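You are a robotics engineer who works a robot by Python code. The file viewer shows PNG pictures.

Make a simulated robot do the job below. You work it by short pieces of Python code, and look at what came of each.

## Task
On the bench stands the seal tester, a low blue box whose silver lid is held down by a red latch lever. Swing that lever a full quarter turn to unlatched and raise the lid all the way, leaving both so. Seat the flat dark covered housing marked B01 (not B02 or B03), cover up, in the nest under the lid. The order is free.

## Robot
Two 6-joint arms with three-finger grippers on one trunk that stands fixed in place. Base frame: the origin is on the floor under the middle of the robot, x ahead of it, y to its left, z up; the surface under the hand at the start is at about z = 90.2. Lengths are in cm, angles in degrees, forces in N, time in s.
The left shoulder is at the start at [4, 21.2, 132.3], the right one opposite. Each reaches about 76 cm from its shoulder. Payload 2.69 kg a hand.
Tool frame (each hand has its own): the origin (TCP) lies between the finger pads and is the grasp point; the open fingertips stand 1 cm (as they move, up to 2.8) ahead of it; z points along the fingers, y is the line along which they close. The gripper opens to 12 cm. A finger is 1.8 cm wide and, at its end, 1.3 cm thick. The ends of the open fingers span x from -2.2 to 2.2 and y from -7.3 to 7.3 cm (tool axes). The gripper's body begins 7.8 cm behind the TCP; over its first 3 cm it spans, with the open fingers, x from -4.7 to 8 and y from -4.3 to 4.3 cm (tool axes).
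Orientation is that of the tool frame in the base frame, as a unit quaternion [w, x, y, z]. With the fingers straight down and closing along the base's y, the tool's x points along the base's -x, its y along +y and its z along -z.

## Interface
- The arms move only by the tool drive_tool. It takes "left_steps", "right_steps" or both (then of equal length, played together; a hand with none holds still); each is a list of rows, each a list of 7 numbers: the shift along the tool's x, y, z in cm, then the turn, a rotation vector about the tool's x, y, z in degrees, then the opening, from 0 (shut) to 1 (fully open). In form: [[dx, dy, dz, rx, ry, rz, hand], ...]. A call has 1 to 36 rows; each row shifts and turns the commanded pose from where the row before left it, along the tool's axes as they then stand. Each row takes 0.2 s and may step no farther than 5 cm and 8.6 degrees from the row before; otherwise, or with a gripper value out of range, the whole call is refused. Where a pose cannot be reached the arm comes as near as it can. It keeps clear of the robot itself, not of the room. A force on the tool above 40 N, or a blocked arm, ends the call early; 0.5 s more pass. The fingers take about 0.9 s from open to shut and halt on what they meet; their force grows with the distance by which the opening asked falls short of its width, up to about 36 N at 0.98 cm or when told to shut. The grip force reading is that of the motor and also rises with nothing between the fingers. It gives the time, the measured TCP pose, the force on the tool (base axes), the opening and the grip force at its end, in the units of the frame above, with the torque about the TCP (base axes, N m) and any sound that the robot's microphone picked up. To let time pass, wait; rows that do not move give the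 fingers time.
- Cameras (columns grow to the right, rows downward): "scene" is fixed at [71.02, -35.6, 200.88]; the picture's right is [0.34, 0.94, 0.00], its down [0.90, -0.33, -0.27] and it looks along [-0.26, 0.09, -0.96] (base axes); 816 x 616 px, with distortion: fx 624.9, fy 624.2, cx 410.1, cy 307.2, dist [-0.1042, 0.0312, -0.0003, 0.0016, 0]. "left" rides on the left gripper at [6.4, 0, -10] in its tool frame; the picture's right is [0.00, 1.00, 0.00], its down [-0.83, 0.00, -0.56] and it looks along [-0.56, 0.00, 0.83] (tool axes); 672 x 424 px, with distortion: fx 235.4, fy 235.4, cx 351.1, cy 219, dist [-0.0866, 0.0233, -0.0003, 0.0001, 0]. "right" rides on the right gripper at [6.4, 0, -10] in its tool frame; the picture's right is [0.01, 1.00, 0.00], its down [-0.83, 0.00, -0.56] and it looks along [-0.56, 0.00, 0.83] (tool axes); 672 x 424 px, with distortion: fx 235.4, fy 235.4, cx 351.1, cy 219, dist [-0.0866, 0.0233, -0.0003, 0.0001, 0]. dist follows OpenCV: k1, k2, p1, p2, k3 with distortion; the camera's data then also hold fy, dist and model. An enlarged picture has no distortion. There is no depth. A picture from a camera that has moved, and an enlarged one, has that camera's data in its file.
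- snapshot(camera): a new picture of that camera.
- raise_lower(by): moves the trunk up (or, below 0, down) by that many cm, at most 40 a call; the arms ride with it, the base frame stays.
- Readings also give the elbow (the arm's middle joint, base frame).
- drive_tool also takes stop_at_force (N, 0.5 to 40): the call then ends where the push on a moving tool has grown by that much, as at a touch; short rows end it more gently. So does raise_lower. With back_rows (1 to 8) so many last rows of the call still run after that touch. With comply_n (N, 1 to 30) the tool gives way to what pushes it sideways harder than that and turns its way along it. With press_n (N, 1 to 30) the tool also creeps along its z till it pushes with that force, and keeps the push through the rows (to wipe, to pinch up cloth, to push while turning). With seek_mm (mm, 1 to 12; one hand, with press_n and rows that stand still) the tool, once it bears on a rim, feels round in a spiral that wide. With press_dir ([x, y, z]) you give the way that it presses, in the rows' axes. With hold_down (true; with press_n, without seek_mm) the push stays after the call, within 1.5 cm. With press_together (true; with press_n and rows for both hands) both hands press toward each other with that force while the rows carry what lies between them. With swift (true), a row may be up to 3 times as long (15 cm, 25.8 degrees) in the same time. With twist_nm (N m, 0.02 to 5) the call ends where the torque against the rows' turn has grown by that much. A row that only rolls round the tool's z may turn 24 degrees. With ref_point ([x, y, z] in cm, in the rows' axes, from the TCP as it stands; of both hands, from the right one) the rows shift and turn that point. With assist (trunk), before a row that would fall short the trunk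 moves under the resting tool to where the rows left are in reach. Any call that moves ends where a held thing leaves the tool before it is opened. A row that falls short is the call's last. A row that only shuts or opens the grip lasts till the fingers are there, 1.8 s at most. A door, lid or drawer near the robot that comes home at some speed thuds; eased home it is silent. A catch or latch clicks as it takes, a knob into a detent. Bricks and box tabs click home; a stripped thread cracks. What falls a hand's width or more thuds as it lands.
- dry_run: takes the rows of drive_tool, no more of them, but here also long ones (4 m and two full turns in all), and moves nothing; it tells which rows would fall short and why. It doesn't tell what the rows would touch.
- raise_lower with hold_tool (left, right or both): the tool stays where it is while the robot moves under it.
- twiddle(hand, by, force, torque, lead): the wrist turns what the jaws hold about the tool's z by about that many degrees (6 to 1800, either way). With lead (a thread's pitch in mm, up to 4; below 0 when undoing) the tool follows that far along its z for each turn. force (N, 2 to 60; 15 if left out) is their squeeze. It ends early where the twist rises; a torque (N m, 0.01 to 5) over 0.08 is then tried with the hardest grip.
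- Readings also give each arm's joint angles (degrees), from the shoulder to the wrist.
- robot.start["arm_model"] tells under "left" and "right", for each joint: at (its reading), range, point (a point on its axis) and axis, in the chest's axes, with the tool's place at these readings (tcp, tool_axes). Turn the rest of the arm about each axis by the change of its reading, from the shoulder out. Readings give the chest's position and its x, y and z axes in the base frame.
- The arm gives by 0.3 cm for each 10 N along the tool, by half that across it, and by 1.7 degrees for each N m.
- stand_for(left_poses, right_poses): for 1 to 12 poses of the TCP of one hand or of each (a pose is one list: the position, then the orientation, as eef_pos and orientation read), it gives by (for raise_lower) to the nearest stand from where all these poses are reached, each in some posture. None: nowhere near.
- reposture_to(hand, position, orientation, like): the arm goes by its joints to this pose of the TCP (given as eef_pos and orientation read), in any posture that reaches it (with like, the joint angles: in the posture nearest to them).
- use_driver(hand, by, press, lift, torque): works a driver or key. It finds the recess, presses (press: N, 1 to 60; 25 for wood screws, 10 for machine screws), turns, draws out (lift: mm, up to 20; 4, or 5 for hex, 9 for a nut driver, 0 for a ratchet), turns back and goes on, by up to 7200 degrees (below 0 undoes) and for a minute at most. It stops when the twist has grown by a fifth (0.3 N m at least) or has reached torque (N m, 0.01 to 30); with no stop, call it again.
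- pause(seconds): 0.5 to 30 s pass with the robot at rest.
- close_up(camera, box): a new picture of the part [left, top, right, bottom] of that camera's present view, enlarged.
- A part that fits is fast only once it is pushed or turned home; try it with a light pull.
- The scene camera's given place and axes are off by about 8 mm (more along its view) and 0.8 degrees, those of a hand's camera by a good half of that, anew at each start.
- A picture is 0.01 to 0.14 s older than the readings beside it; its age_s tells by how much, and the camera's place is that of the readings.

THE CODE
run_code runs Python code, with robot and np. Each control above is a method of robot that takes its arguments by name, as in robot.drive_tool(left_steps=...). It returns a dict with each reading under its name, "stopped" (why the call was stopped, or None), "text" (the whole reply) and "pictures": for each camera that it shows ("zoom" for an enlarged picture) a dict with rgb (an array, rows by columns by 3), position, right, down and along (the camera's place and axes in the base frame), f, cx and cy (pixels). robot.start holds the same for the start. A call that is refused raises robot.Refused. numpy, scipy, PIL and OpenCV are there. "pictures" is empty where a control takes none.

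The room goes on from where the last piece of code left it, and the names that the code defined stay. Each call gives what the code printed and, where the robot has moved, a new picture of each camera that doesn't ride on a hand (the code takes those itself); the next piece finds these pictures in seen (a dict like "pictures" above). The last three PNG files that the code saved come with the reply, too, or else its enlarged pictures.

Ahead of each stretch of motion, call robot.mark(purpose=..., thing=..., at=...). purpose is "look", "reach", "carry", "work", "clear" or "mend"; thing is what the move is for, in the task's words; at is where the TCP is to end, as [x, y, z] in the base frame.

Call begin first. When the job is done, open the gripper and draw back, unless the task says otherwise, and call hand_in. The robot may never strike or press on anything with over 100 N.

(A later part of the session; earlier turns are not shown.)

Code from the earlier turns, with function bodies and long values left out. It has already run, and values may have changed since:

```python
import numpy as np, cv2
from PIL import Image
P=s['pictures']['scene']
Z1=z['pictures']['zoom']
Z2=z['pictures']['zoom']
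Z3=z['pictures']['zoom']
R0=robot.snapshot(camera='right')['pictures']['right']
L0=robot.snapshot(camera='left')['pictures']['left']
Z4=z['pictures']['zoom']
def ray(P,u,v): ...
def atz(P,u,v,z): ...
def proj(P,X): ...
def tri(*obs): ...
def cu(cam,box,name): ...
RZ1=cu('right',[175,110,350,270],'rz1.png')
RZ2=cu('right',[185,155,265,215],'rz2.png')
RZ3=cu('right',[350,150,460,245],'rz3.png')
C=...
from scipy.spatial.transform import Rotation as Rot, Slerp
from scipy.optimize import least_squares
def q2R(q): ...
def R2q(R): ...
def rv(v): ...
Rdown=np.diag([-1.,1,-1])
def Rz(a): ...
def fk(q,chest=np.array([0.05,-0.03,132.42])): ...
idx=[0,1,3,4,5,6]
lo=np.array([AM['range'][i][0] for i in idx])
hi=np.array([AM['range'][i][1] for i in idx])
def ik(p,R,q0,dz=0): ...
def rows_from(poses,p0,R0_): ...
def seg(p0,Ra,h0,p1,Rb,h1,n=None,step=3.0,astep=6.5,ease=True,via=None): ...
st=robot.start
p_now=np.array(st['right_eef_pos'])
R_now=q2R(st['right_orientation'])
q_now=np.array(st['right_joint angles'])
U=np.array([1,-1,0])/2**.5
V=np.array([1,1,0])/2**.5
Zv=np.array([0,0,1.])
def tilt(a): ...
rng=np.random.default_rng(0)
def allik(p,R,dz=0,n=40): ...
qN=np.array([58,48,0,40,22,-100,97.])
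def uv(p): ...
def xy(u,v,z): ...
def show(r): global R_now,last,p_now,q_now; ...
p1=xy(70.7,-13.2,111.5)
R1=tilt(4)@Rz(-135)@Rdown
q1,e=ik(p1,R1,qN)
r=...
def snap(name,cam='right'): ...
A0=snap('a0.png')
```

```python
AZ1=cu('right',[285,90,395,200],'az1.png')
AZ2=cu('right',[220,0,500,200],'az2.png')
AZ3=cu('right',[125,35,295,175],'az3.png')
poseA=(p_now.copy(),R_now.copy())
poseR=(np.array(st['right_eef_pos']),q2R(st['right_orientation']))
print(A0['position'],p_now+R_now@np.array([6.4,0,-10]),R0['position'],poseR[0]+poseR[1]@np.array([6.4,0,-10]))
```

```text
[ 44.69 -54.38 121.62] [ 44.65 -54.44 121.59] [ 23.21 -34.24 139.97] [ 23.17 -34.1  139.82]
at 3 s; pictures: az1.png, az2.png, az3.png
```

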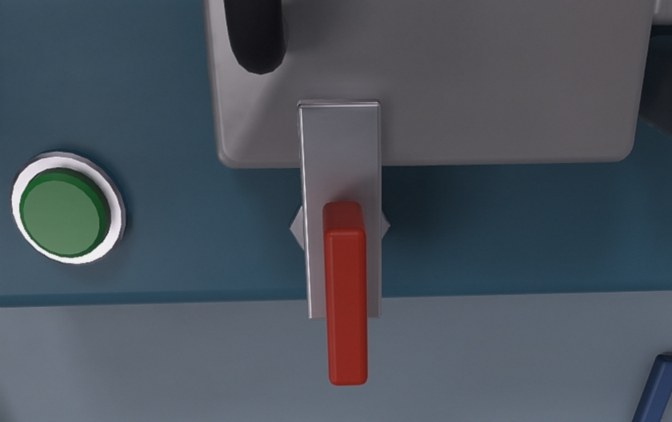

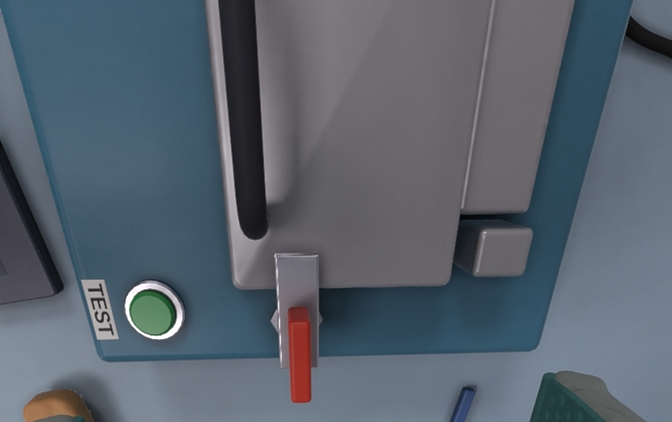

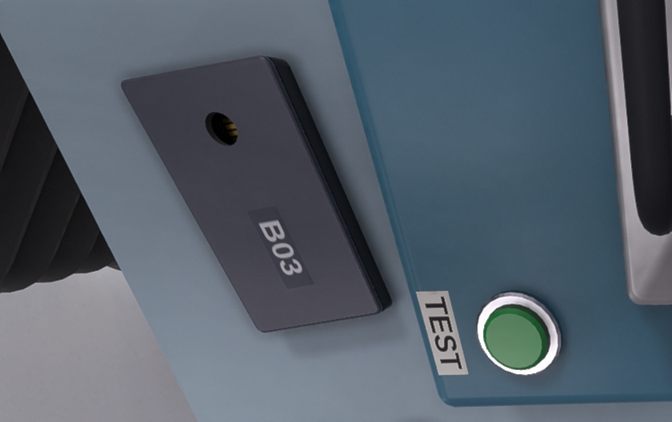

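```python
for X in (P,Z1,Z2,Z3,Z4): X['cam']='scene'
for X in (R0,RZ1,RZ2,RZ3,A0,AZ1,AZ2,AZ3): X['cam']='right'
L0['cam']='left'
C['B01lens'].append((L0,27.8,166.3))
C['B03hole'].append((AZ3,221.5,128))
C['green'].append((AZ1,60,217))
C['finTopOuter']=[(Z4,151,212),(RZ2,130,192),(AZ1,349,384)]
C['finTopInner'].append((AZ1,345,231))
C['barFI'].append((AZ1,299,105))
C['barFO'].append((AZ1,309,318))
C['barBI']=[(Z4,497,448),(AZ1,380,104)]
C['barBO']=[(Z4,210,315),(AZ1,381,317)]
C['hexF']=[(Z4,428,265),(RZ2,338,107),(AZ1,290,228)]
C['hexB']=[(Z4,336,426),(AZ1,390,225)]
C['t1']=[(Z1,344,57),(RZ1,301,63),(AZ3,437,376)]
C['t2']=[(Z1,384,75),(RZ1,337,93),(AZ3,416,291)]
C['t3']=[(Z1,375,91),(RZ1,328,104),(AZ3,448,291)]
C['t4']=[(Z1,335,73),(RZ1,292,74),(AZ3,468,374)]
C['hingeR']=[(Z3,208,396),(AZ2,502,252)]
C['lot1']=[(P,41,184.5),(A0,284,350)]
C['lot2']=[(P,91.5,204.5),(A0,274,321)]
C['lot3']=[(P,73.5,238),(A0,307,319)]
C['lot4']=[(P,22.5,217.5),(A0,314.5,348.5)]
KZ={'lot1':90.25,'lot2':90.25,'lot3':90.25,'lot4':90.25}
loose={'pen','lidFR','handleL','boxBR','boxBL','boltUV'}
cams=['scene','right','left']
def corr(Pc,x):
    i=cams.index(Pc['cam']);c=x[6*i:6*i+6]
    M=np.array([Pc['right'],Pc['down'],Pc['along']]).T
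    M2=M@rv(c[3:]);Q=dict(Pc);Q['position']=np.array(Pc['position'])+M@c[:3]
    Q['right'],Q['down'],Q['along']=M2.T;return Q
sig=np.array([.6,.6,1.0,.6,.6,.6]+[.3,.3,.4,.35,.35,.35]*2)
def BA(extra=None):
    global CX,PT
    ks=list(C);X0=np.concatenate([np.zeros(18)]+[tri(*C[k])[0] for k in ks])
    def f(x):
        res=list(x[:18]/sig);cache={}
        for j,k in enumerate(ks):
            X=x[18+3*j:21+3*j]
            for Pc,u,v in C[k]:
                if id(Pc) not in cache: cache[id(Pc)]=corr(Pc,x)
                Q=cache[id(Pc)];d=np.linalg.norm(X-Q['position'])
                s=np.hypot(0.8,(0.2 if k in loose else 0.04)/d*Q['f'])
                res+=list((proj(Q,X)-[u,v])/s)
            if k in KZ: res.append((X[2]-KZ[k])/0.2)
        if extra: res+=list(extra(x,{k:x[18+3*j:21+3*j] for j,k in enumerate(ks)}))
        return np.array(res)
    s=least_squares(f,X0,loss='soft_l1');CX=s.x[:18];PT={k:s.x[18+3*j:21+3*j] for j,k in enumerate(ks)}
    print('cams',CX.reshape(3,6),'rms',np.sqrt(np.mean(s.fun**2)),np.abs(s.fun).max())
BA()
for k in PT: print(k,uv(PT[k]))
```

```text
cams [[ 0.48  0.03  1.34 -0.08 -0.14 -0.05]
 [ 0.   -0.33  0.    0.36 -0.05  0.09]
 [-0.06  0.12 -0.11 -0.05 -0.09 -0.11]] rms 0.5070614429625366 2.130734965398044
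B01lens [51.07 29.89 91.85]
B02lens [51.44 16.   91.83]
B03hole [52.43 -6.83 91.66]
green [ 63.42 -13.06  98.23]
finTopOuter [ 70.64 -15.29 103.83]
finTopInner [ 70.58 -11.85 103.91]
barFI [ 69.76  -9.9  101.55]
barFO [ 69.78 -14.61 101.61]
d1 [60.54 -0.54 97.41]
d2 [60.48  6.87 97.47]
d3 [63.74  7.09 97.5 ]
d4 [63.75 -0.54 97.42]
plateFL [67.7   3.35 98.37]
pen [ 83.64 -21.17  90.37]
lidFR [ 68.08 -11.08 100.68]
handleL [ 69.05   0.47 103.66]
boltUV [77.47 22.45 90.97]
boxBR [ 84.35 -15.73  96.77]
boxBL [84.31  7.6  96.82]
barBI [ 71.45  -9.9  101.41]
barBO [ 71.51 -14.71 101.4 ]
hexF [ 69.29 -13.63  97.58]
hexB [ 72.03 -13.63  97.59]
t1 [ 60.18 -14.47  97.4 ]
t2 [ 60.18 -11.56  97.31]
t3 [ 61.3  -11.57  97.35]
t4 [ 61.29 -14.49  97.33]
hingeR [ 79.56 -10.03 100.6 ]
lot1 [ 55.23 -66.47  90.28]
lot2 [ 54.74 -54.06  90.15]
lot3 [ 62.22 -53.4   90.25]
lot4 [ 62.91 -65.76  90.35]
at 3 s; pictures: none, as the robot has not moved
```

```python
def cc(Pc): return corr(Pc,CX)
Q=cc(A0)
for t in ([0.9,-6,1],[-0.9,-6,1],[2.2,6,1],[0.4,6,1],[-2.2,6,1]): print(t,2*proj(Q,p_now+R_now@np.array(t)))
piv=xy(70.63,-13.6,104.6)
for t in (0,1,2):
    Rg=tilt(t)@Rz(-135)@Rdown
    path=seg(p_now,R_now,1,piv,Rg,0.28,n=6)
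    path2=[(piv,tilt(t)@Rz(-135+a)@Rdown,0) for a in np.arange(8,105,8)]
    print(t,robot.dry_run(right_steps=rows_from(path+path2,p_now,R_now))['text'])
```

```text
[0.9, -6, 1] [475.19 393.51]
[-0.9, -6, 1] [491.43 449.04]
[2.2, 6, 1] [939.79 348.82]
[0.4, 6, 1] [921.91 410.53]
[-2.2, 6, 1] [899.56 484.85]
0 every row is in reach
1 every row is in reach
2 every row is in reach
at 3 s; pictures: scene
```

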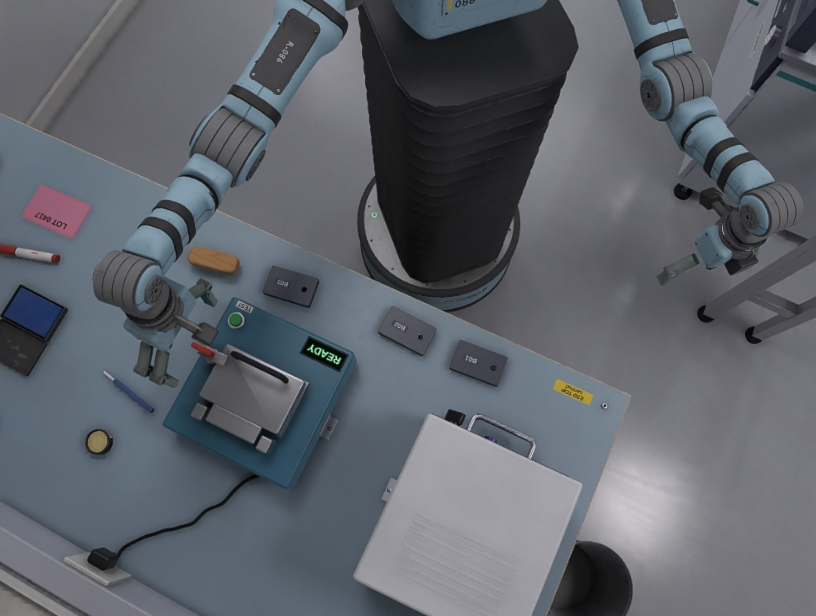

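```python
def drive(path,start=None,**kw):
    global cmd
    p0,Ra=start if start is not None else (p_now,R_now)
    r=robot.drive_tool(right_steps=rows_from(path,p0,Ra),**kw);cmd=path[-1];show(r)
    print('err',uv(p_now-cmd[0]),np.degrees(Rot.from_matrix(R_now@cmd[1].T).as_rotvec()))
    return r
def mark(purpose,thing,p): robot.mark(purpose=purpose,thing=thing,at=[float(a) for a in p])
piv=xy(70.72,-13.6,104.7);Rg=tilt(0.5)@Rz(-135)@Rdown
path=seg(p_now,R_now,1,piv,Rg,0.25,n=6)
path=[(p,R,max(0.25,1-0.25*(i+1))) for i,(p,R,h) in enumerate(path)]
mark('reach','red latch lever',piv)
r=drive(path)
A1=snap('a1.png');A1['cam']='right';poseA1=(p_now.copy(),R_now.copy())
A1Z=cu('right',[270,130,430,270],'a1z.png');A1Z['cam']='right'
```

```text
stopped: None | t 4.5 | uvz [ 70.75 -13.58 104.68] | z-axis [ 0.01 -0.   -1.  ] y-axis [1.   0.   0.01] | F [-0.71  0.57 -0.3 ] M [ 0.02 -0.05  0.02] | open 3.01 0.0 | q [ 63.2  47.6   0.   27.5  19.4 -97.6  93.5] chest 132.44
["right joints allow a turn about the tool's z of: [80.0, -260.0]"]
err [ 0.03  0.02 -0.02] [-0.18  0.13  0.18]
at 4 s; pictures: scene, a1.png, a1z.png
```

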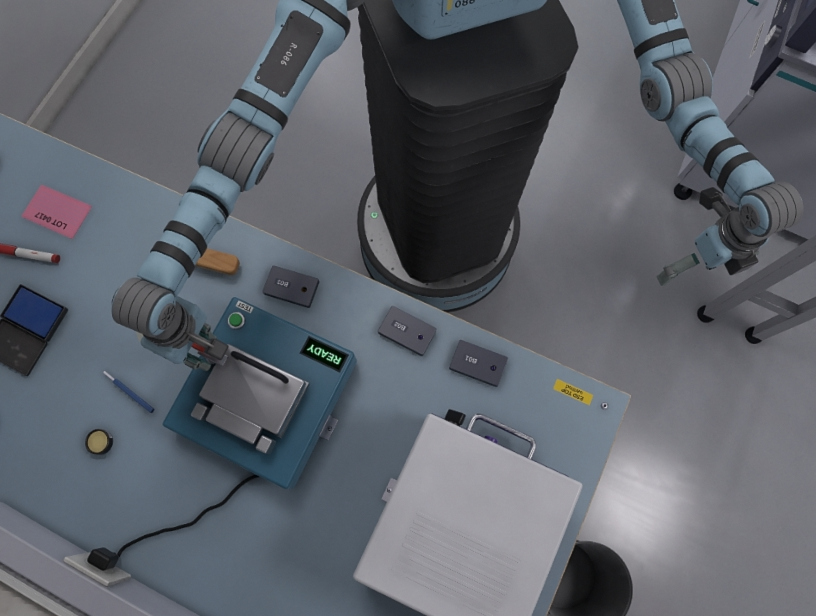

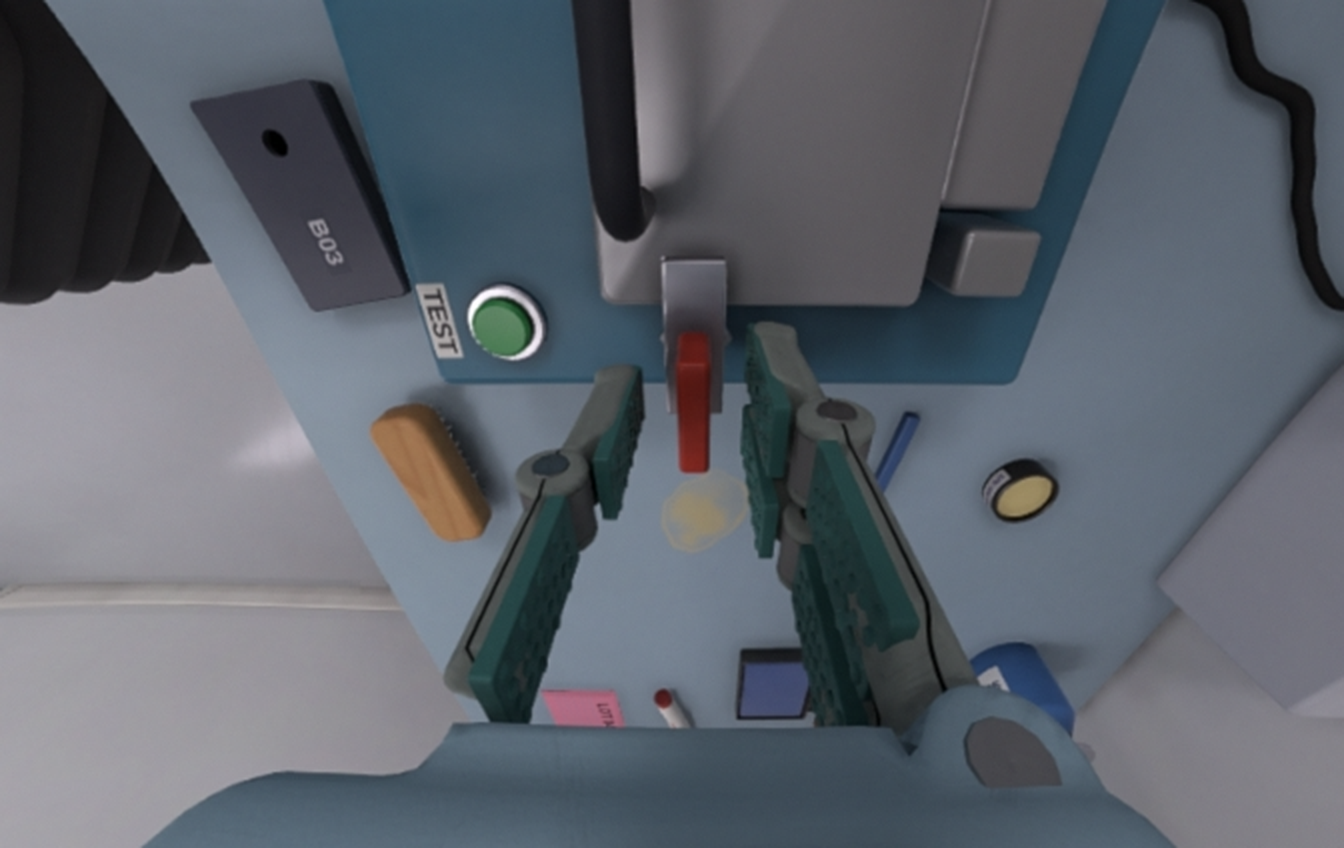

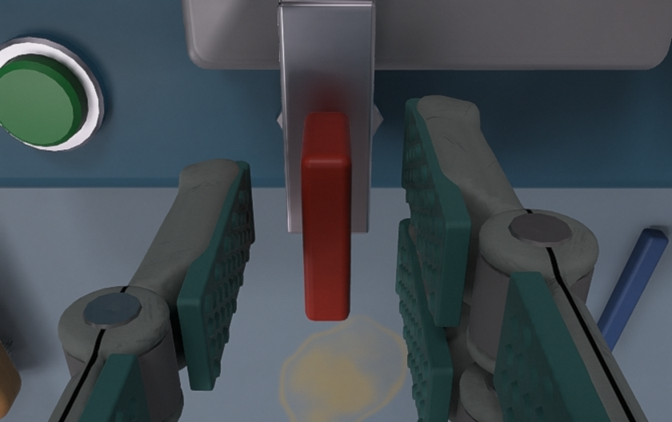

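```python
C['finTopOuter'].append((A1Z,328,319));C['finTopInner'].append((A1Z,326,162))
C['barFI'].append((A1Z,280,6));C['barBI'].append((A1Z,373,6));C['barFO'].append((A1Z,288,232));C['barBO'].append((A1Z,369,232))
C['hexF'].append((A1Z,276,120));C['hexB'].append((A1Z,384,120))
C['hingeR'].append((A1,497,131.5));C['B03hole'].append((A1,137.3,71.2));C['green'].append((A1,250.3,164.2))
BA()
for k in ['finTopOuter','finTopInner','barFI','barBI','barFO','barBO','hexF','hexB','hingeR','B01lens','B03hole','t1']: print(k,uv(PT[k]))
def toolpt(Pc,pose,u,v,x):
    o,d=ray(cc(Pc),u,v);o=pose[1].T@(o-pose[0]);d=pose[1].T@d;return o+d*(x-o[0])/d[0]
for n,a in dict(thumbtip=(249,163,.9),thumbtip2=(255,240,-.9),thumbback=(182,166,.9),thumbpadbase=(190,300,.9),thumbbackbase=(130,285,.85),knuckle=(112,309,1.0),knuckleback=(59,322,.9),f1=(406,101,2.2),f1b=(404,186,.4),f2=(399,222,-.4),f2b=(396,290,-2.2),fback=(477,104,2.2),fbb=(522,209,2.15),fkn=(541,229,2.3),fknb=(598,245,2.2)).items(): print(n,toolpt(A1Z,poseA1,*a))
```

```text
cams [[ 0.64  0.25  0.39  0.1  -0.19  0.01]
 [ 0.22  0.16 -0.5   0.65 -0.25 -0.01]
 [-0.07  0.19 -0.12 -0.09 -0.1  -0.16]] rms 0.621517391558501 2.2761956306838917
finTopOuter [ 70.71 -15.34 104.34]
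finTopInner [ 70.66 -11.9  104.42]
barFI [ 69.83  -9.94 102.02]
barBI [ 71.52  -9.98 101.8 ]
barFO [ 69.84 -14.66 102.11]
barBO [ 71.58 -14.83 101.77]
hexF [ 69.33 -13.69  98.06]
hexB [ 72.1 -13.7  98. ]
hingeR [ 79.68 -10.05 101.09]
B01lens [51.02 30.04 92.03]
B03hole [52.41 -6.8  92.32]
t1 [ 60.18 -14.53  97.91]
thumbtip [ 0.9  -1.61  1.9 ]
thumbtip2 [-0.9  -1.62  2.01]
thumbback [ 0.9  -2.88  1.75]
thumbpadbase [ 0.9  -1.92 -2.66]
thumbbackbase [ 0.85 -2.87 -2.22]
knuckle [ 1.   -2.89 -3.01]
knuckleback [ 0.9  -3.57 -3.17]
f1 [2.2  1.35 1.75]
f1b [0.4  1.42 1.93]
f2 [-0.4   1.36  1.9 ]
f2b [-2.2   1.39  2.06]
fback [2.2  2.62 1.6 ]
fbb [ 2.15  2.6  -2.29]
fkn [ 2.3   2.64 -3.09]
fknb [ 2.2   3.29 -3.3 ]
at 4 s; pictures: none, as the robot has not moved
```

```python
mark('work','red latch lever',piv)
r=robot.drive_tool(right_steps=[[0,0,0,0,0,0,0]]);show(r)
if 0.5<r['right_opening']<1.3:
    angs=[2,3,3,4,6,8,8,8,8,8,8,8,6,4,3,2,2,2,2]
    print(sum(angs))
    r=robot.drive_tool(right_steps=[[0,0,0,0,0,-a,0] for a in angs],twist_nm=0.4);show(r)
A2=snap('a2.png');A2['cam']='right'
```

```text
stopped: None | t 5.2 | uvz [ 70.78 -13.58 104.65] | z-axis [ 0.01 -0.   -1.  ] y-axis [1.   0.   0.01] | F [-0.64 -0.92  0.4 ] M [-0.01  0.05  0.01] | open 0.95 35.7 | q [ 63.6  47.5   0.   26.8  19.  -97.3  93.3] chest 132.44
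["right joints allow a turn about the tool's z of: [80.0, -260.0]"]
95
stopped: stopped in row 2 (right hand): the torque grew by the amount asked; the commanded pose is now the measured one | t 6.0 | uvz [ 70.79 -13.57 104.65] | z-axis [ 0.01 -0.   -1.  ] y-axis [1.   0.   0.01] | F [ 2.47 -0.07 -0.1 ] M [-0.06  0.01 -0.13] | open 0.95 35.6 | q [ 63.6  47.5   0.   27.   19.1 -97.5  93.2] chest 132.44
["right joints allow a turn about the tool's z of: [80.0, -260.0]", 'stopped in row 2 (right hand): the torque grew by the amount asked; the commanded pose is now the measured one']
at 6 s; pictures: scene, a2.png
```

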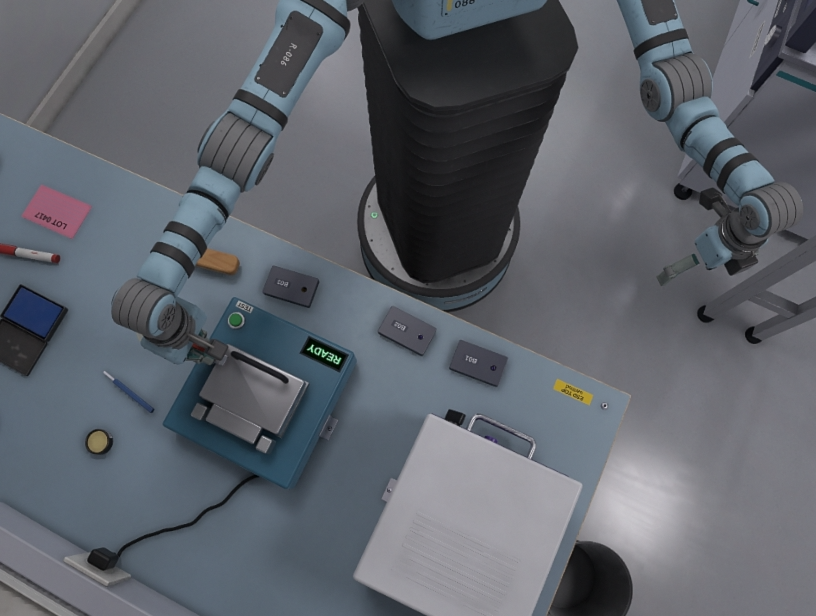

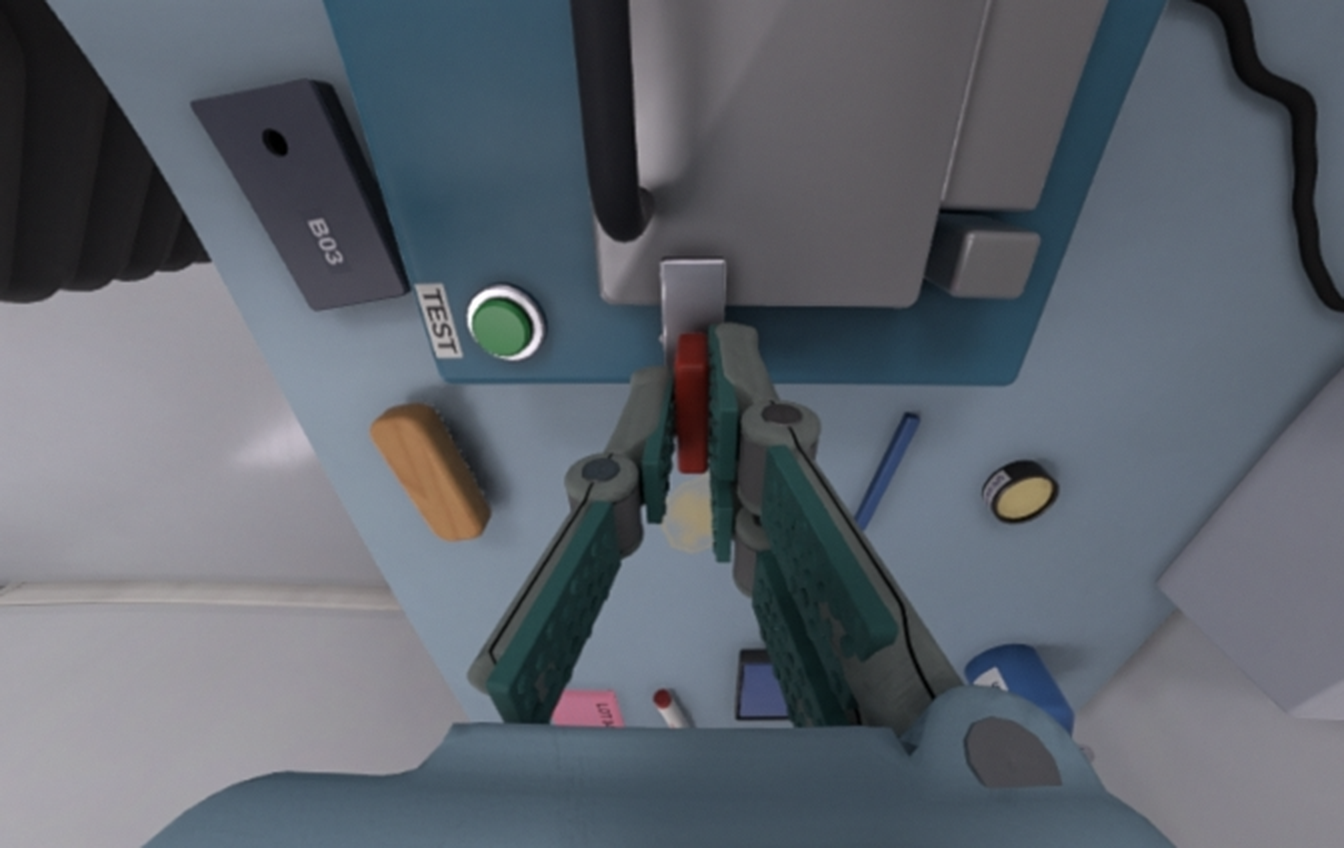

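```python
mark('work','red latch lever',piv)
angs=[2,3,4,6,8,8,8,8,8,8,7,4,2]
print(sum(angs))
r=robot.drive_tool(right_steps=[[0,0,0,0,0,a,0] for a in angs],twist_nm=0.4);show(r)
A2=snap('a2.png');A2['cam']='right'
```

```text
76
stopped: None | t 8.9 | uvz [ 70.75 -13.56 104.65] | z-axis [ 0.01 -0.   -1.  ] y-axis [ 0.24 -0.97  0.  ] | F [1.2  2.19 0.6 ] M [ 0.01 -0.    0.01] | open 0.95 35.9 | q [ 63.2  47.6   0.   27.4  19.5 -97.7 169.4] chest 132.36
["right joints allow a turn about the tool's z of: [0.0, -340.0]"]
at 9 s; pictures: scene, a2.png
```

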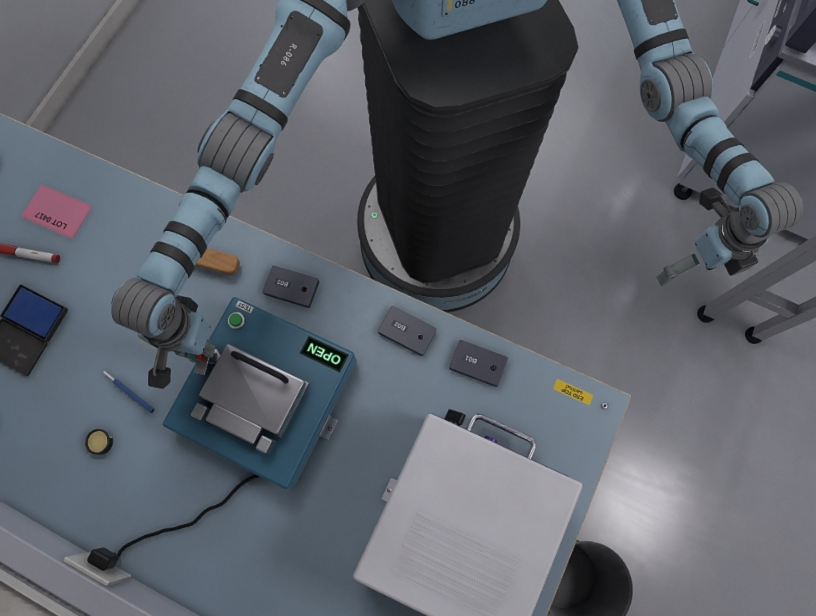

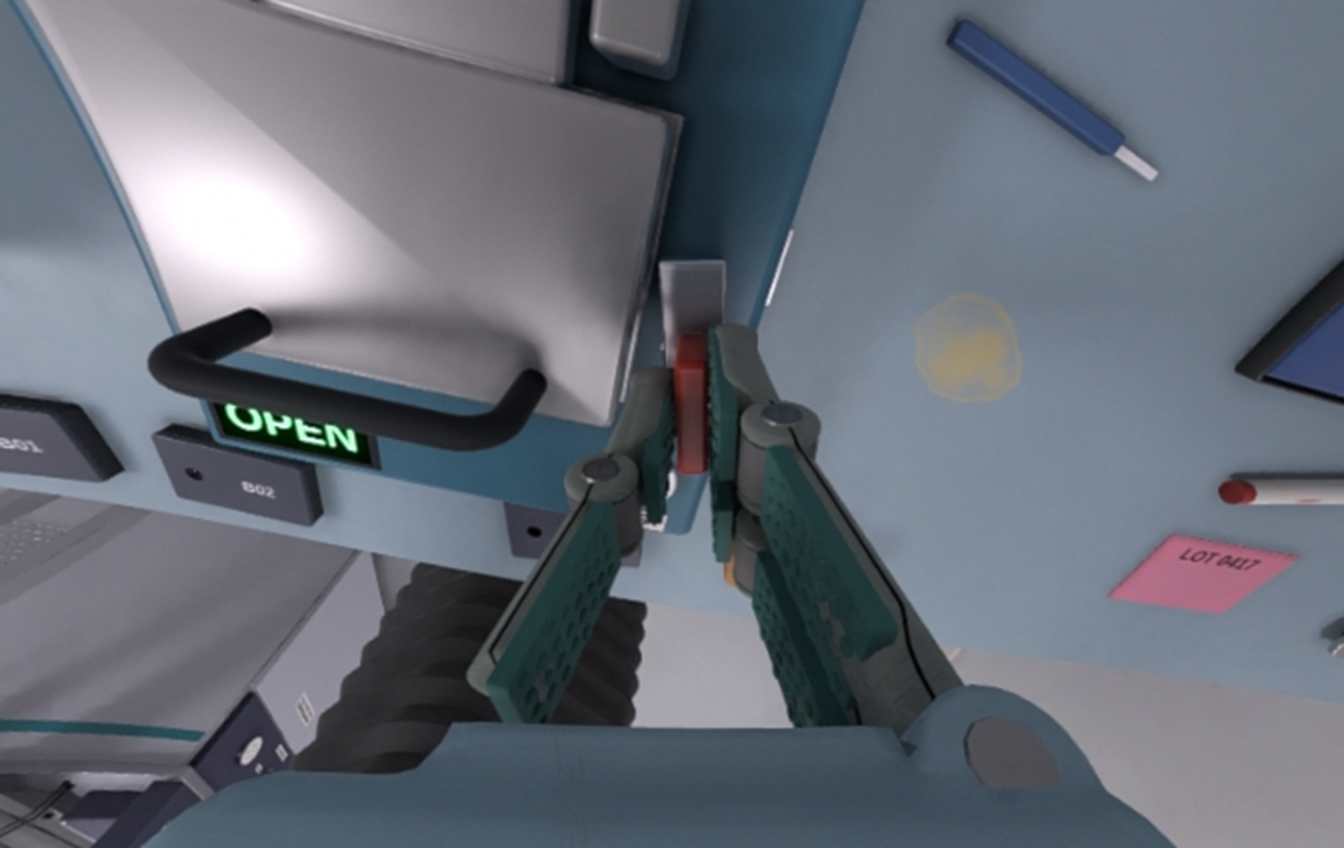

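```python
poseA2=(p_now.copy(),R_now.copy())
A2Z=cu('right',[60,120,330,290],'a2z.png');A2Z['cam']='right'
A2Y=cu('right',[240,0,420,160],'a2y.png');A2Y['cam']='right'
A2X=cu('right',[530,240,670,330],'a2x.png');A2X['cam']='right'
```

```text
at 9 s; pictures: a2z.png, a2y.png, a2x.png
```

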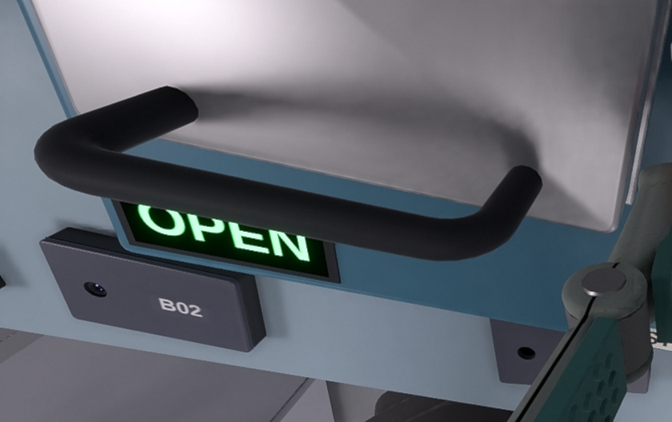

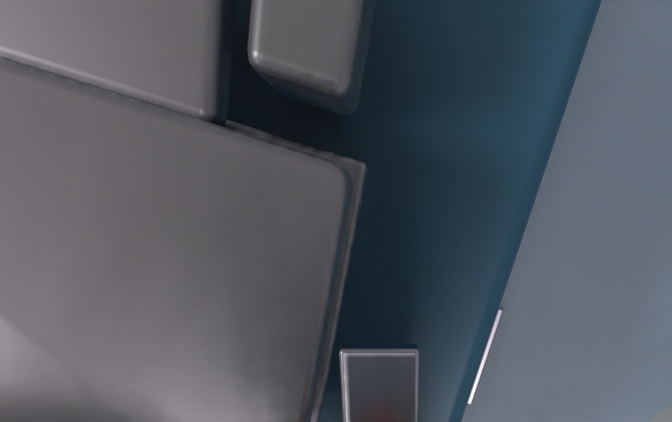

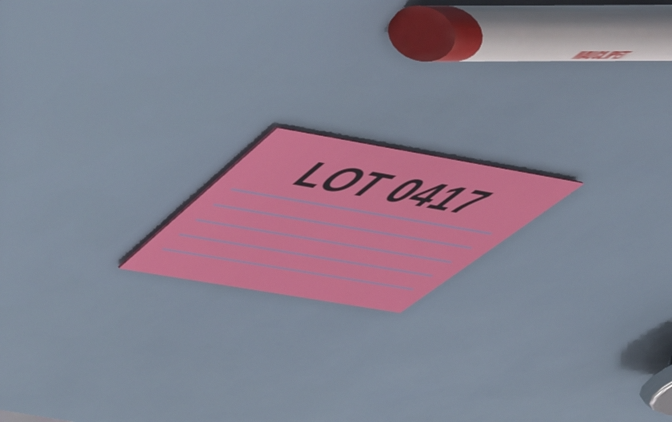

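```python
C['lot3'].append((A2X,276,127));C['lot4'].append((A2X,584,183));C['lot1'].append((A2X,401,313));C['lot2'].append((A2X,119,268))
KZ={};loose|={'lot1','lot2','lot3','lot4'}
C['B02lens'].append((A2Z,96,289));C['B03hole'].append((A2Z,526,353));C['d1'].append((A2Z,342,284));C['d2'].append((A2Z,129,246))
C['postR']=[(A2Z,525,181),(RZ2,454,278)];C['postL']=[(A2Z,180,104),(RZ1,388,297)]
C['plateBR']=[(A2Y,366,163),(Z3,221,339)]
loose|={'plateBR'}
BA()
for k in PT: print(k,uv(PT[k]))
# handle bar as a line along V
obs=[(A2Z,200,185),(A2Z,380,229),(Z3,420,171),(Z3,540,224),(RZ2,500,404),(RZ1,330,286),(AZ2,238,30),(AZ2,248,170),(A1,302,15),(A1,308,90)]
def f(x):
    res=[]
    for Pc,u,v in obs:
        o,d=ray(cc(Pc),u,v);a=V+x[2]*U;n=np.cross(a,d);n/=np.linalg.norm(n);res.append((xy(x[0],-4.2,x[1])-o)@n)
    return res
s=least_squares(f,[69,104,0]);print('bar',s.x,np.degrees(s.x[2]),s.fun)
for n,a in dict(lidFR=(AZ1,217,167),lidBR=(AZ1,632,162),tabB=(AZ2,529,212),tabF=(AZ2,463,213),hF=(AZ2,474,276),hB=(AZ2,526,275)).items(): print(n,uv(atz(cc(a[0]),a[1],a[2],101)))
```

```text
cams [[ 0.8   0.27 -0.77  0.08 -0.1   0.1 ]
 [ 0.31  0.16 -0.96  0.31 -0.16  0.06]
 [-0.02  0.44  0.05 -0.16  0.02 -0.27]] rms 0.6678283897271307 2.405127438924186
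B01lens [51.03 30.55 92.18]
B02lens [51.41 16.46 92.28]
B03hole [52.35 -6.68 92.34]
green [ 63.47 -13.05  98.85]
finTopOuter [ 70.81 -15.33 104.48]
finTopInner [ 70.77 -11.84 104.54]
barFI [ 69.93  -9.85 102.16]
barFO [ 69.93 -14.63 102.24]
d1 [60.58 -0.4  97.97]
d2 [60.62  7.24 98.15]
d3 [63.86  7.38 97.99]
d4 [63.84 -0.36 97.94]
plateFL [67.86  3.58 98.9 ]
pen [ 83.94 -21.28  90.95]
lidFR [ 68.22 -11.06 101.28]
handleL [ 69.24   0.66 104.25]
boltUV [77.81 22.93 91.4 ]
boxBR [ 84.69 -15.78  97.38]
boxBL [84.71  7.87 97.37]
barBI [ 71.65  -9.84 102.08]
barBO [ 71.7  -14.75 102.03]
hexF [ 69.42 -13.64  98.17]
hexB [ 72.23 -13.65  98.14]
t1 [ 60.17 -14.47  98.04]
t2 [ 60.18 -11.52  97.95]
t3 [ 61.31 -11.53  97.98]
t4 [ 61.3  -14.51  97.97]
hingeR [ 79.86  -9.93 101.37]
lot1 [ 55.1  -66.84  91.22]
lot2 [ 54.48 -54.48  90.89]
lot3 [ 62.3  -53.73  91.17]
lot4 [ 62.92 -65.91  91.52]
postR [ 69.32  -8.43 101.66]
postL [ 69.35   0.55 101.63]
plateBR [ 77.87 -11.45  99.16]
bar [ 69.23 104.98  -0.01] -0.35827047167525583 [ 0.12 -0.07  0.04 -0.07  0.08 -0.04  0.01 -0.01 -0.02 -0.02]
lidFR [ 67.93 -11.37 101.  ]
lidBR [ 77.87 -11.41 101.  ]
tabB [ 80.85  -8.41 101.  ]
tabF [ 77.97  -8.43 101.  ]
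hF [ 78.94 -10.98 101.  ]
hB [ 81.39 -10.98 101.  ]
at 9 s; pictures: none, as the robot has not moved
```

```python
h=0.435
mark('reach','red latch lever',p_now+R_now@np.array([0,0.65,-0.5]))
rows=[[0,0,0,0,0,0,h],[0,0.65,-0.5,0,0,-7,h],[0,0,0,0,0,-19,h],[0,0,0,0,0,-23,h],[0,0,0,0,0,-23,h],[0,0,0,0,0,-18,h]]
r=robot.drive_tool(right_steps=rows);show(r)
A3=snap('a3.png');A3['cam']='right';poseA3=(p_now.copy(),R_now.copy())
A3Z=cu('right',[270,130,430,270],'a3z.png');A3Z['cam']='right'
```

```text
stopped: None | t 10.9 | uvz [ 70.89 -14.21 105.08] | z-axis [ 0.01 -0.   -1.  ] y-axis [0.97 0.25 0.01] | F [ 0.78 -0.21  0.8 ] M [0. 0. 0.] | open 5.24 0.0 | q [ 64.3  48.4   0.   26.4  19.2 -97.6  77.9] chest 132.3
["right joints allow a turn about the tool's z of: [90.0, -250.0]"]
at 11 s; pictures: scene, a3.png, a3z.png
```

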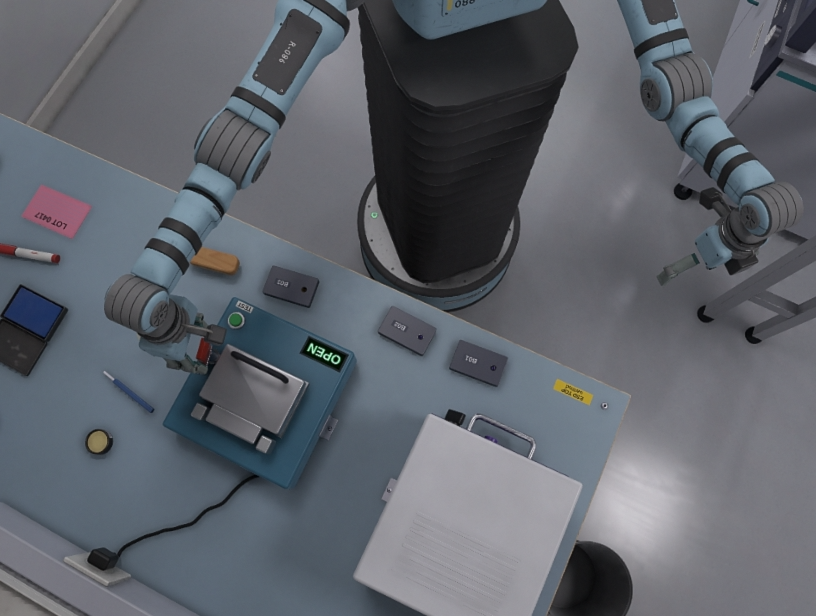

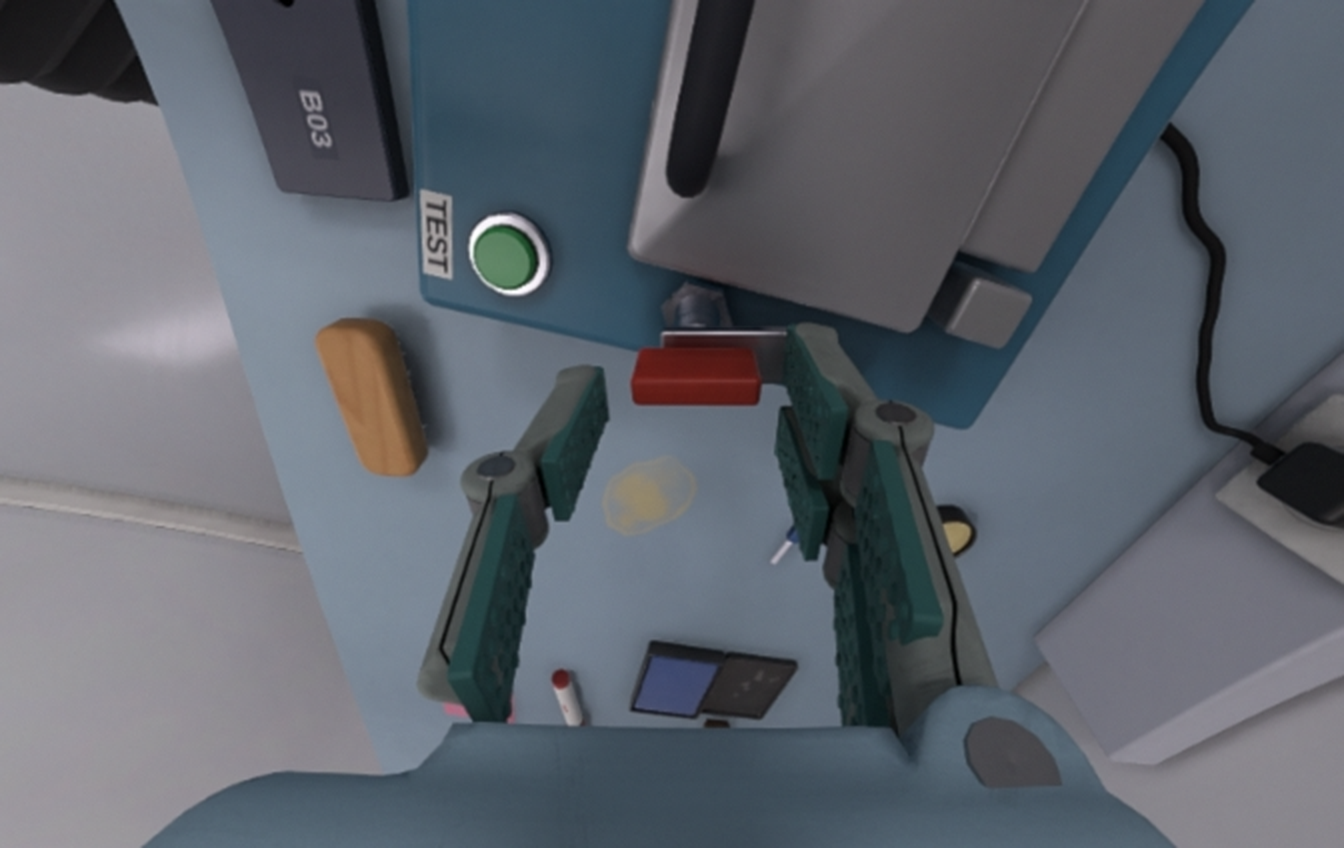

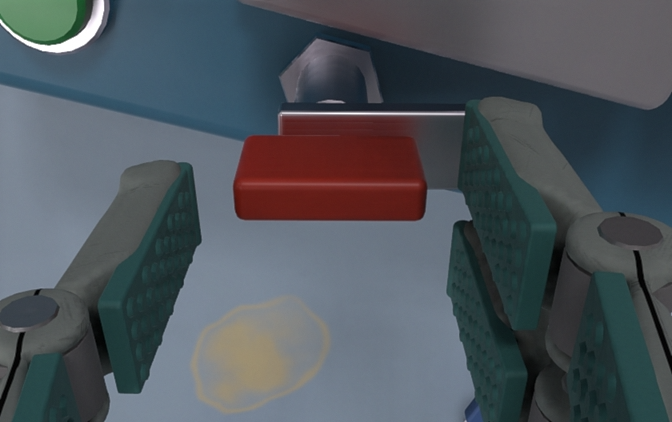

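```python
mark('work','red latch lever',p_now)
h=0.23
r=robot.drive_tool(right_steps=[[0,0,0,0,0,0,h]]);show(r)
if r['right_opening']>3.1:
    r=robot.drive_tool(right_steps=[[0,0,0,0,0,a,h] for a in [3,4,3,2,2,1.5,1.5,1.5]],twist_nm=0.35,ref_point=[0.65,0,0]);show(r)
A4=snap('a4.png');A4['cam']='right'
```

```text
stopped: None | t 12.3 | uvz [ 70.97 -14.23 105.07] | z-axis [ 0.01 -0.   -1.  ] y-axis [0.97 0.25 0.01] | F [-0.85  3.25  0.2 ] M [-0.08  0.14 -0.06] | open 3.61 29.9 | q [ 63.5  48.6   0.   27.6  19.8 -98.1  78.3] chest 132.22
["right joints allow a turn about the tool's z of: [90.0, -250.0]"]
stopped: stopped in row 8 (right hand): the torque grew by the amount asked; the commanded pose is now the measured one | t 14.2 | uvz [ 70.69 -14.25 105.22] | z-axis [ 0.01 -0.   -1.  ] y-axis [ 1.   -0.    0.01] | F [ 0.14  1.7  -0.6 ] M [-0.07 -0.31 -0.02] | open 3.61 29.3 | q [ 62.1  48.7   0.   29.5  20.9 -98.9  93.7] chest 132.3
["right joints allow a turn about the tool's z of: [70.0, -260.0]", 'stopped in row 8 (right hand): the torque grew by the amount asked; the commanded pose is now the measured one']
at 14 s; pictures: scene, a4.png
```

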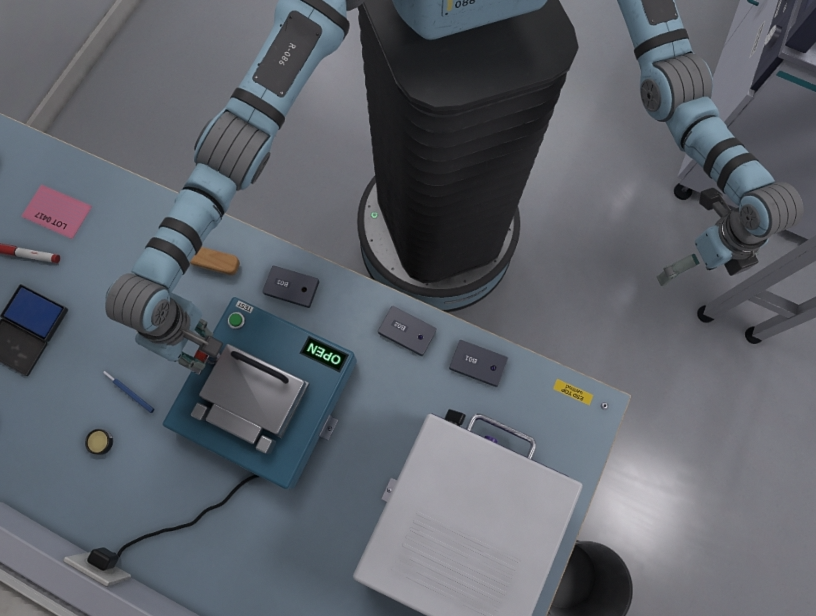

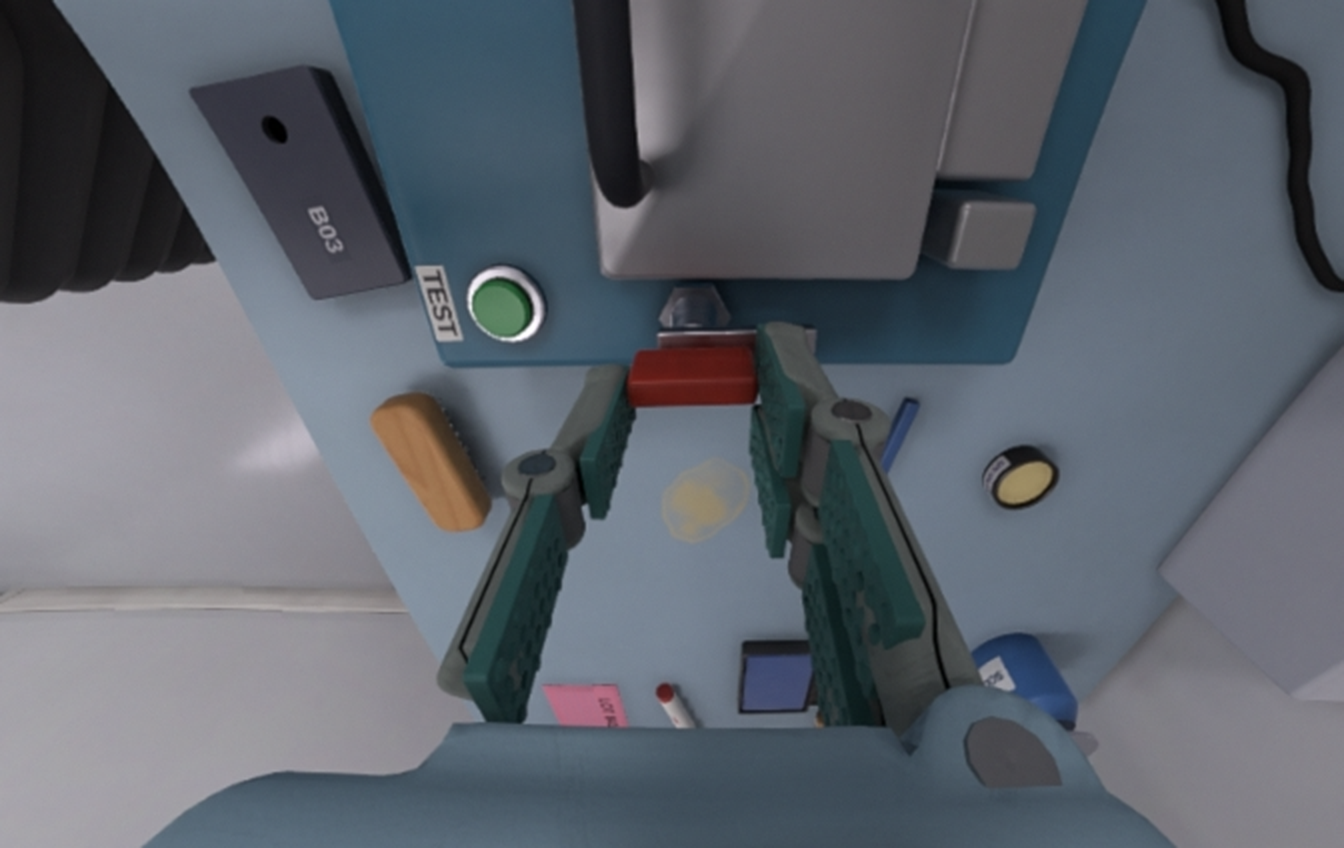

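```python
def boxd(Pts,c,hs):
    d=np.abs(Pts-c)-hs;return np.linalg.norm(np.maximum(d,0),axis=1)+np.minimum(d.max(1),0)
def clear(p,R,h,Pts):
    T=(Pts-p)@R;w=h*6;tip=2.5 if h<0.75 else 2.5-(h-0.75)*6
    B=[([0,-w-.68,tip-2.3],[.9,.68,2.3]),([0,w+.68,tip-2.3],[2.2,.68,2.3]),
       ([0,-w-1.2,tip-5.1],[1,.9,.85]),([0,w+1.2,tip-5.1],[2.3,.9,.85]),
       ([0,0,-5.6],[2.3,max(w+2,4.3),2.2]),([1.65,0,-12],[6.35,4.3,4.2])]
    return min(boxd(T,np.array(c),np.array(hs)).min() for c,hs in B)
def boxpts(u0,u1,v0,v1,z0,z1,s=0.3):
    g=np.array(np.meshgrid(*[np.linspace(a,b,max(2,int((b-a)/s)+1)) for a,b in((u0,u1),(v0,v1),(z0,z1))])).reshape(3,-1).T
    return g@np.array([U,V,Zv])
HG=xy(79.7,-4.05,100.1);BAR=xy(69.2,-4.05,104.65)
def lidpts(th):
    cyl=np.array([BAR+V*v+.5*(np.cos(a)*U+np.sin(a)*Zv) for v in np.linspace(-5,5,21) for a in np.linspace(0,6.28,16)])
    Pts=np.vstack([boxpts(67.95,77.9,-11.3,3.2,99.1,101.3,.4),cyl,boxpts(68.7,69.7,-9,-8,101.3,104.6),boxpts(68.7,69.7,0,1,101.3,104.6)])
    return (Pts-HG)@rv(V*th).T+HG
def barat(th): return rv(V*th)@(BAR-HG)+HG
print(uv(barat(90)))
fin=boxpts(68.95,72.55,-14.1,-13.1,101.8,104.2)
Rh=lambda t:tilt(t)@Rz(-135)@Rdown
pre=BAR-4.0*Rh(45)[:,2]+0.2*Rh(45)[:,1]
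pa=seg(p_now,R_now,.43,pre,Rh(45),.21,n=12,via=[xy(70.7,-14.3,112),xy(66,-10,110.5)])
sl=Slerp([0,1],Rot.from_matrix([R_now,Rh(45)]))
ss=[0,0.03,0.1,0.2,0.32,0.45,0.58,0.7,0.81,0.9,0.96,1]
pa=[(p,sl(s).as_matrix(),.43-.22*np.clip((i-2)/5,0,1)) for i,((p,R,h),s) in enumerate(zip(pa,ss))]
for p,R,h in pa: print(uv(p),round(h,2),round(clear(p,R,h,lidpts(0)),2),round(clear(p,R,h,fin),2),ik(p,R,q_now))
def arc(th,t,a,h=.105): return (barat(th)-a*Rh(t)[:,2],Rh(t),h)
pb=[arc(0,45,.8,.21)]+[arc(th,45-10.5*th/85,.8+.4*th/85) for th in np.linspace(0,85,11)]
for th,(p,R,h) in zip([0]+list(np.linspace(0,85,11)),pb): print(th,uv(p),round(clear(p,R,h,lidpts(th)[:5000]),2),ik(p,R,q_now))
print(robot.dry_run(right_steps=rows_from(pa+pb,p_now,R_now))['text'])
```

```text
[ 84.25  -4.05 110.6 ]
[ 70.65 -14.22 106.2 ] 0.43 2.54 0.71 (array([  62.29,   48.97,    0.  ,   31.46,   20.88, -100.94,   94.09]), np.float64(1.3337979475003954e-11))
[ 70.51 -14.08 107.32] 0.43 3.66 0.95 (array([  58.57,   50.11,    0.  ,   39.36,   24.35, -104.4 ,   96.9 ]), np.float64(4.1526450381981134e-12))
[ 70.2  -13.76 108.38] 0.43 3.99 1.83 (array([  51.87,   52.24,    0.  ,   51.15,   30.55, -107.06,  102.41]), np.float64(1.6285060020677225e-12))
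[ 69.72 -13.22 109.25] 0.39 3.69 2.46 (array([  44.1 ,   55.11,    0.  ,   63.55,   37.37, -107.17,  109.8 ]), np.float64(1.8100630240875143e-14))
[ 69.1  -12.43 109.81] 0.34 3.27 2.92 (array([  35.88,   58.46,    0.  ,   75.4 ,   43.17, -104.49,  118.28]), np.float64(3.7432178009181284e-14))
[ 68.41 -11.4  110.04] 0.3 2.8 3.27 (array([ 27.83,  61.74,   0.  ,  86.06,  46.35, -99.84, 127.  ]), np.float64(3.936942107861293e-13))
[ 67.74 -10.18 109.96] 0.25 2.46 3.79 (array([ 20.95,  63.87,   0.  ,  94.99,  45.72, -95.06, 134.99]), np.float64(3.58075361238387e-14))
[ 67.17  -8.83 109.64] 0.21 2.34 4.48 (array([ 16.35,  63.58,   0.  , 101.77,  41.27, -92.15, 140.94]), np.float64(6.228484509685834e-14))
[ 66.76  -7.45 109.15] 0.21 2.12 5.05 (array([ 13.84,  60.74,   0.  , 106.55,  34.21, -91.13, 144.17]), np.float64(6.119482025975145e-14))
[ 66.54  -6.12 108.59] 0.21 1.84 5.81 (array([ 12.96,  56.29,   0.  , 109.25,  26.52, -91.06, 144.67]), np.float64(4.3297941154283637e-14))
[ 66.47  -4.96 108.05] 0.21 1.57 6.61 (array([ 13.14,  51.74,   0.  , 110.13,  20.12, -91.06, 143.48]), np.float64(3.141153504975247e-11))
[ 66.51  -4.05 107.62] 0.21 1.34 7.31 (array([ 13.53,  48.15,   0.  , 110.14,  15.42, -90.7 , 142.08]), np.float64(3.9249886928139306e-13))
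0 [ 68.63  -4.05 105.22] 0.35 (array([ 14.58,  45.24,   0.  , 102.22,  12.98, -84.1 , 138.81]), np.float64(3.232310442808237e-14))
0.0 [ 68.63  -4.05 105.22] 0.77 (array([ 14.58,  45.24,   0.  , 102.22,  12.98, -84.1 , 138.81]), np.float64(3.232310442808237e-14))
8.5 [ 69.4   -4.05 106.76] 0.77 (array([ 18.13,  46.16,   0.  , 100.74,  15.33, -86.34, 136.75]), np.float64(2.770365599510544e-14))
17.0 [ 70.39  -4.05 108.17] 0.82 (array([ 22.19,  46.51,   0.  ,  98.15,  17.04, -88.08, 134.04]), np.float64(2.1104934671207172e-10))
25.5 [ 71.57  -4.05 109.41] 0.91 (array([ 26.68,  46.29,   0.  ,  94.46,  17.96, -89.26, 130.74]), np.float64(1.786805555237216e-11))
34.0 [ 72.91  -4.05 110.47] 1.04 (array([ 31.48,  45.6 ,   0.  ,  89.71,  18.09, -89.82, 127.  ]), np.float64(3.019867796261054e-13))
42.5 [ 74.39  -4.05 111.32] 1.18 (array([ 36.54,  44.55,   0.  ,  83.92,  17.46, -89.64, 122.97]), np.float64(1.8372267210660566e-14))
51.0 [ 75.98  -4.05 111.94] 1.35 (array([ 41.83,  43.26,   0.  ,  77.03,  16.19, -88.59, 118.81]), np.float64(3.585064742781675e-14))
59.5 [ 77.63  -4.05 112.31] 1.18 (array([ 47.41,  41.84,   0.  ,  68.93,  14.38, -86.52, 114.65]), np.float64(2.349275301937892e-14))
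68.0 [ 79.32  -4.05 112.44] 0.84 (array([ 53.48,  40.35,   0.  ,  59.26,  12.06, -83.21, 110.58]), np.float64(1.3357035787950873e-13))
76.5 [ 81.    -4.05 112.32] 0.45 (array([ 60.57,  38.83,   0.  ,  47.1 ,   9.11, -78.13, 106.58]), np.float64(2.3123012716720173e-13))
85.0 [ 82.64  -4.05 111.95] -0.0 (array([ 71.22,  37.17,   0.  ,  27.99,   4.32, -68.83, 102.42]), np.float64(5.222390326935154e-14))
every row is in reach
at 14 s; pictures: scene
```

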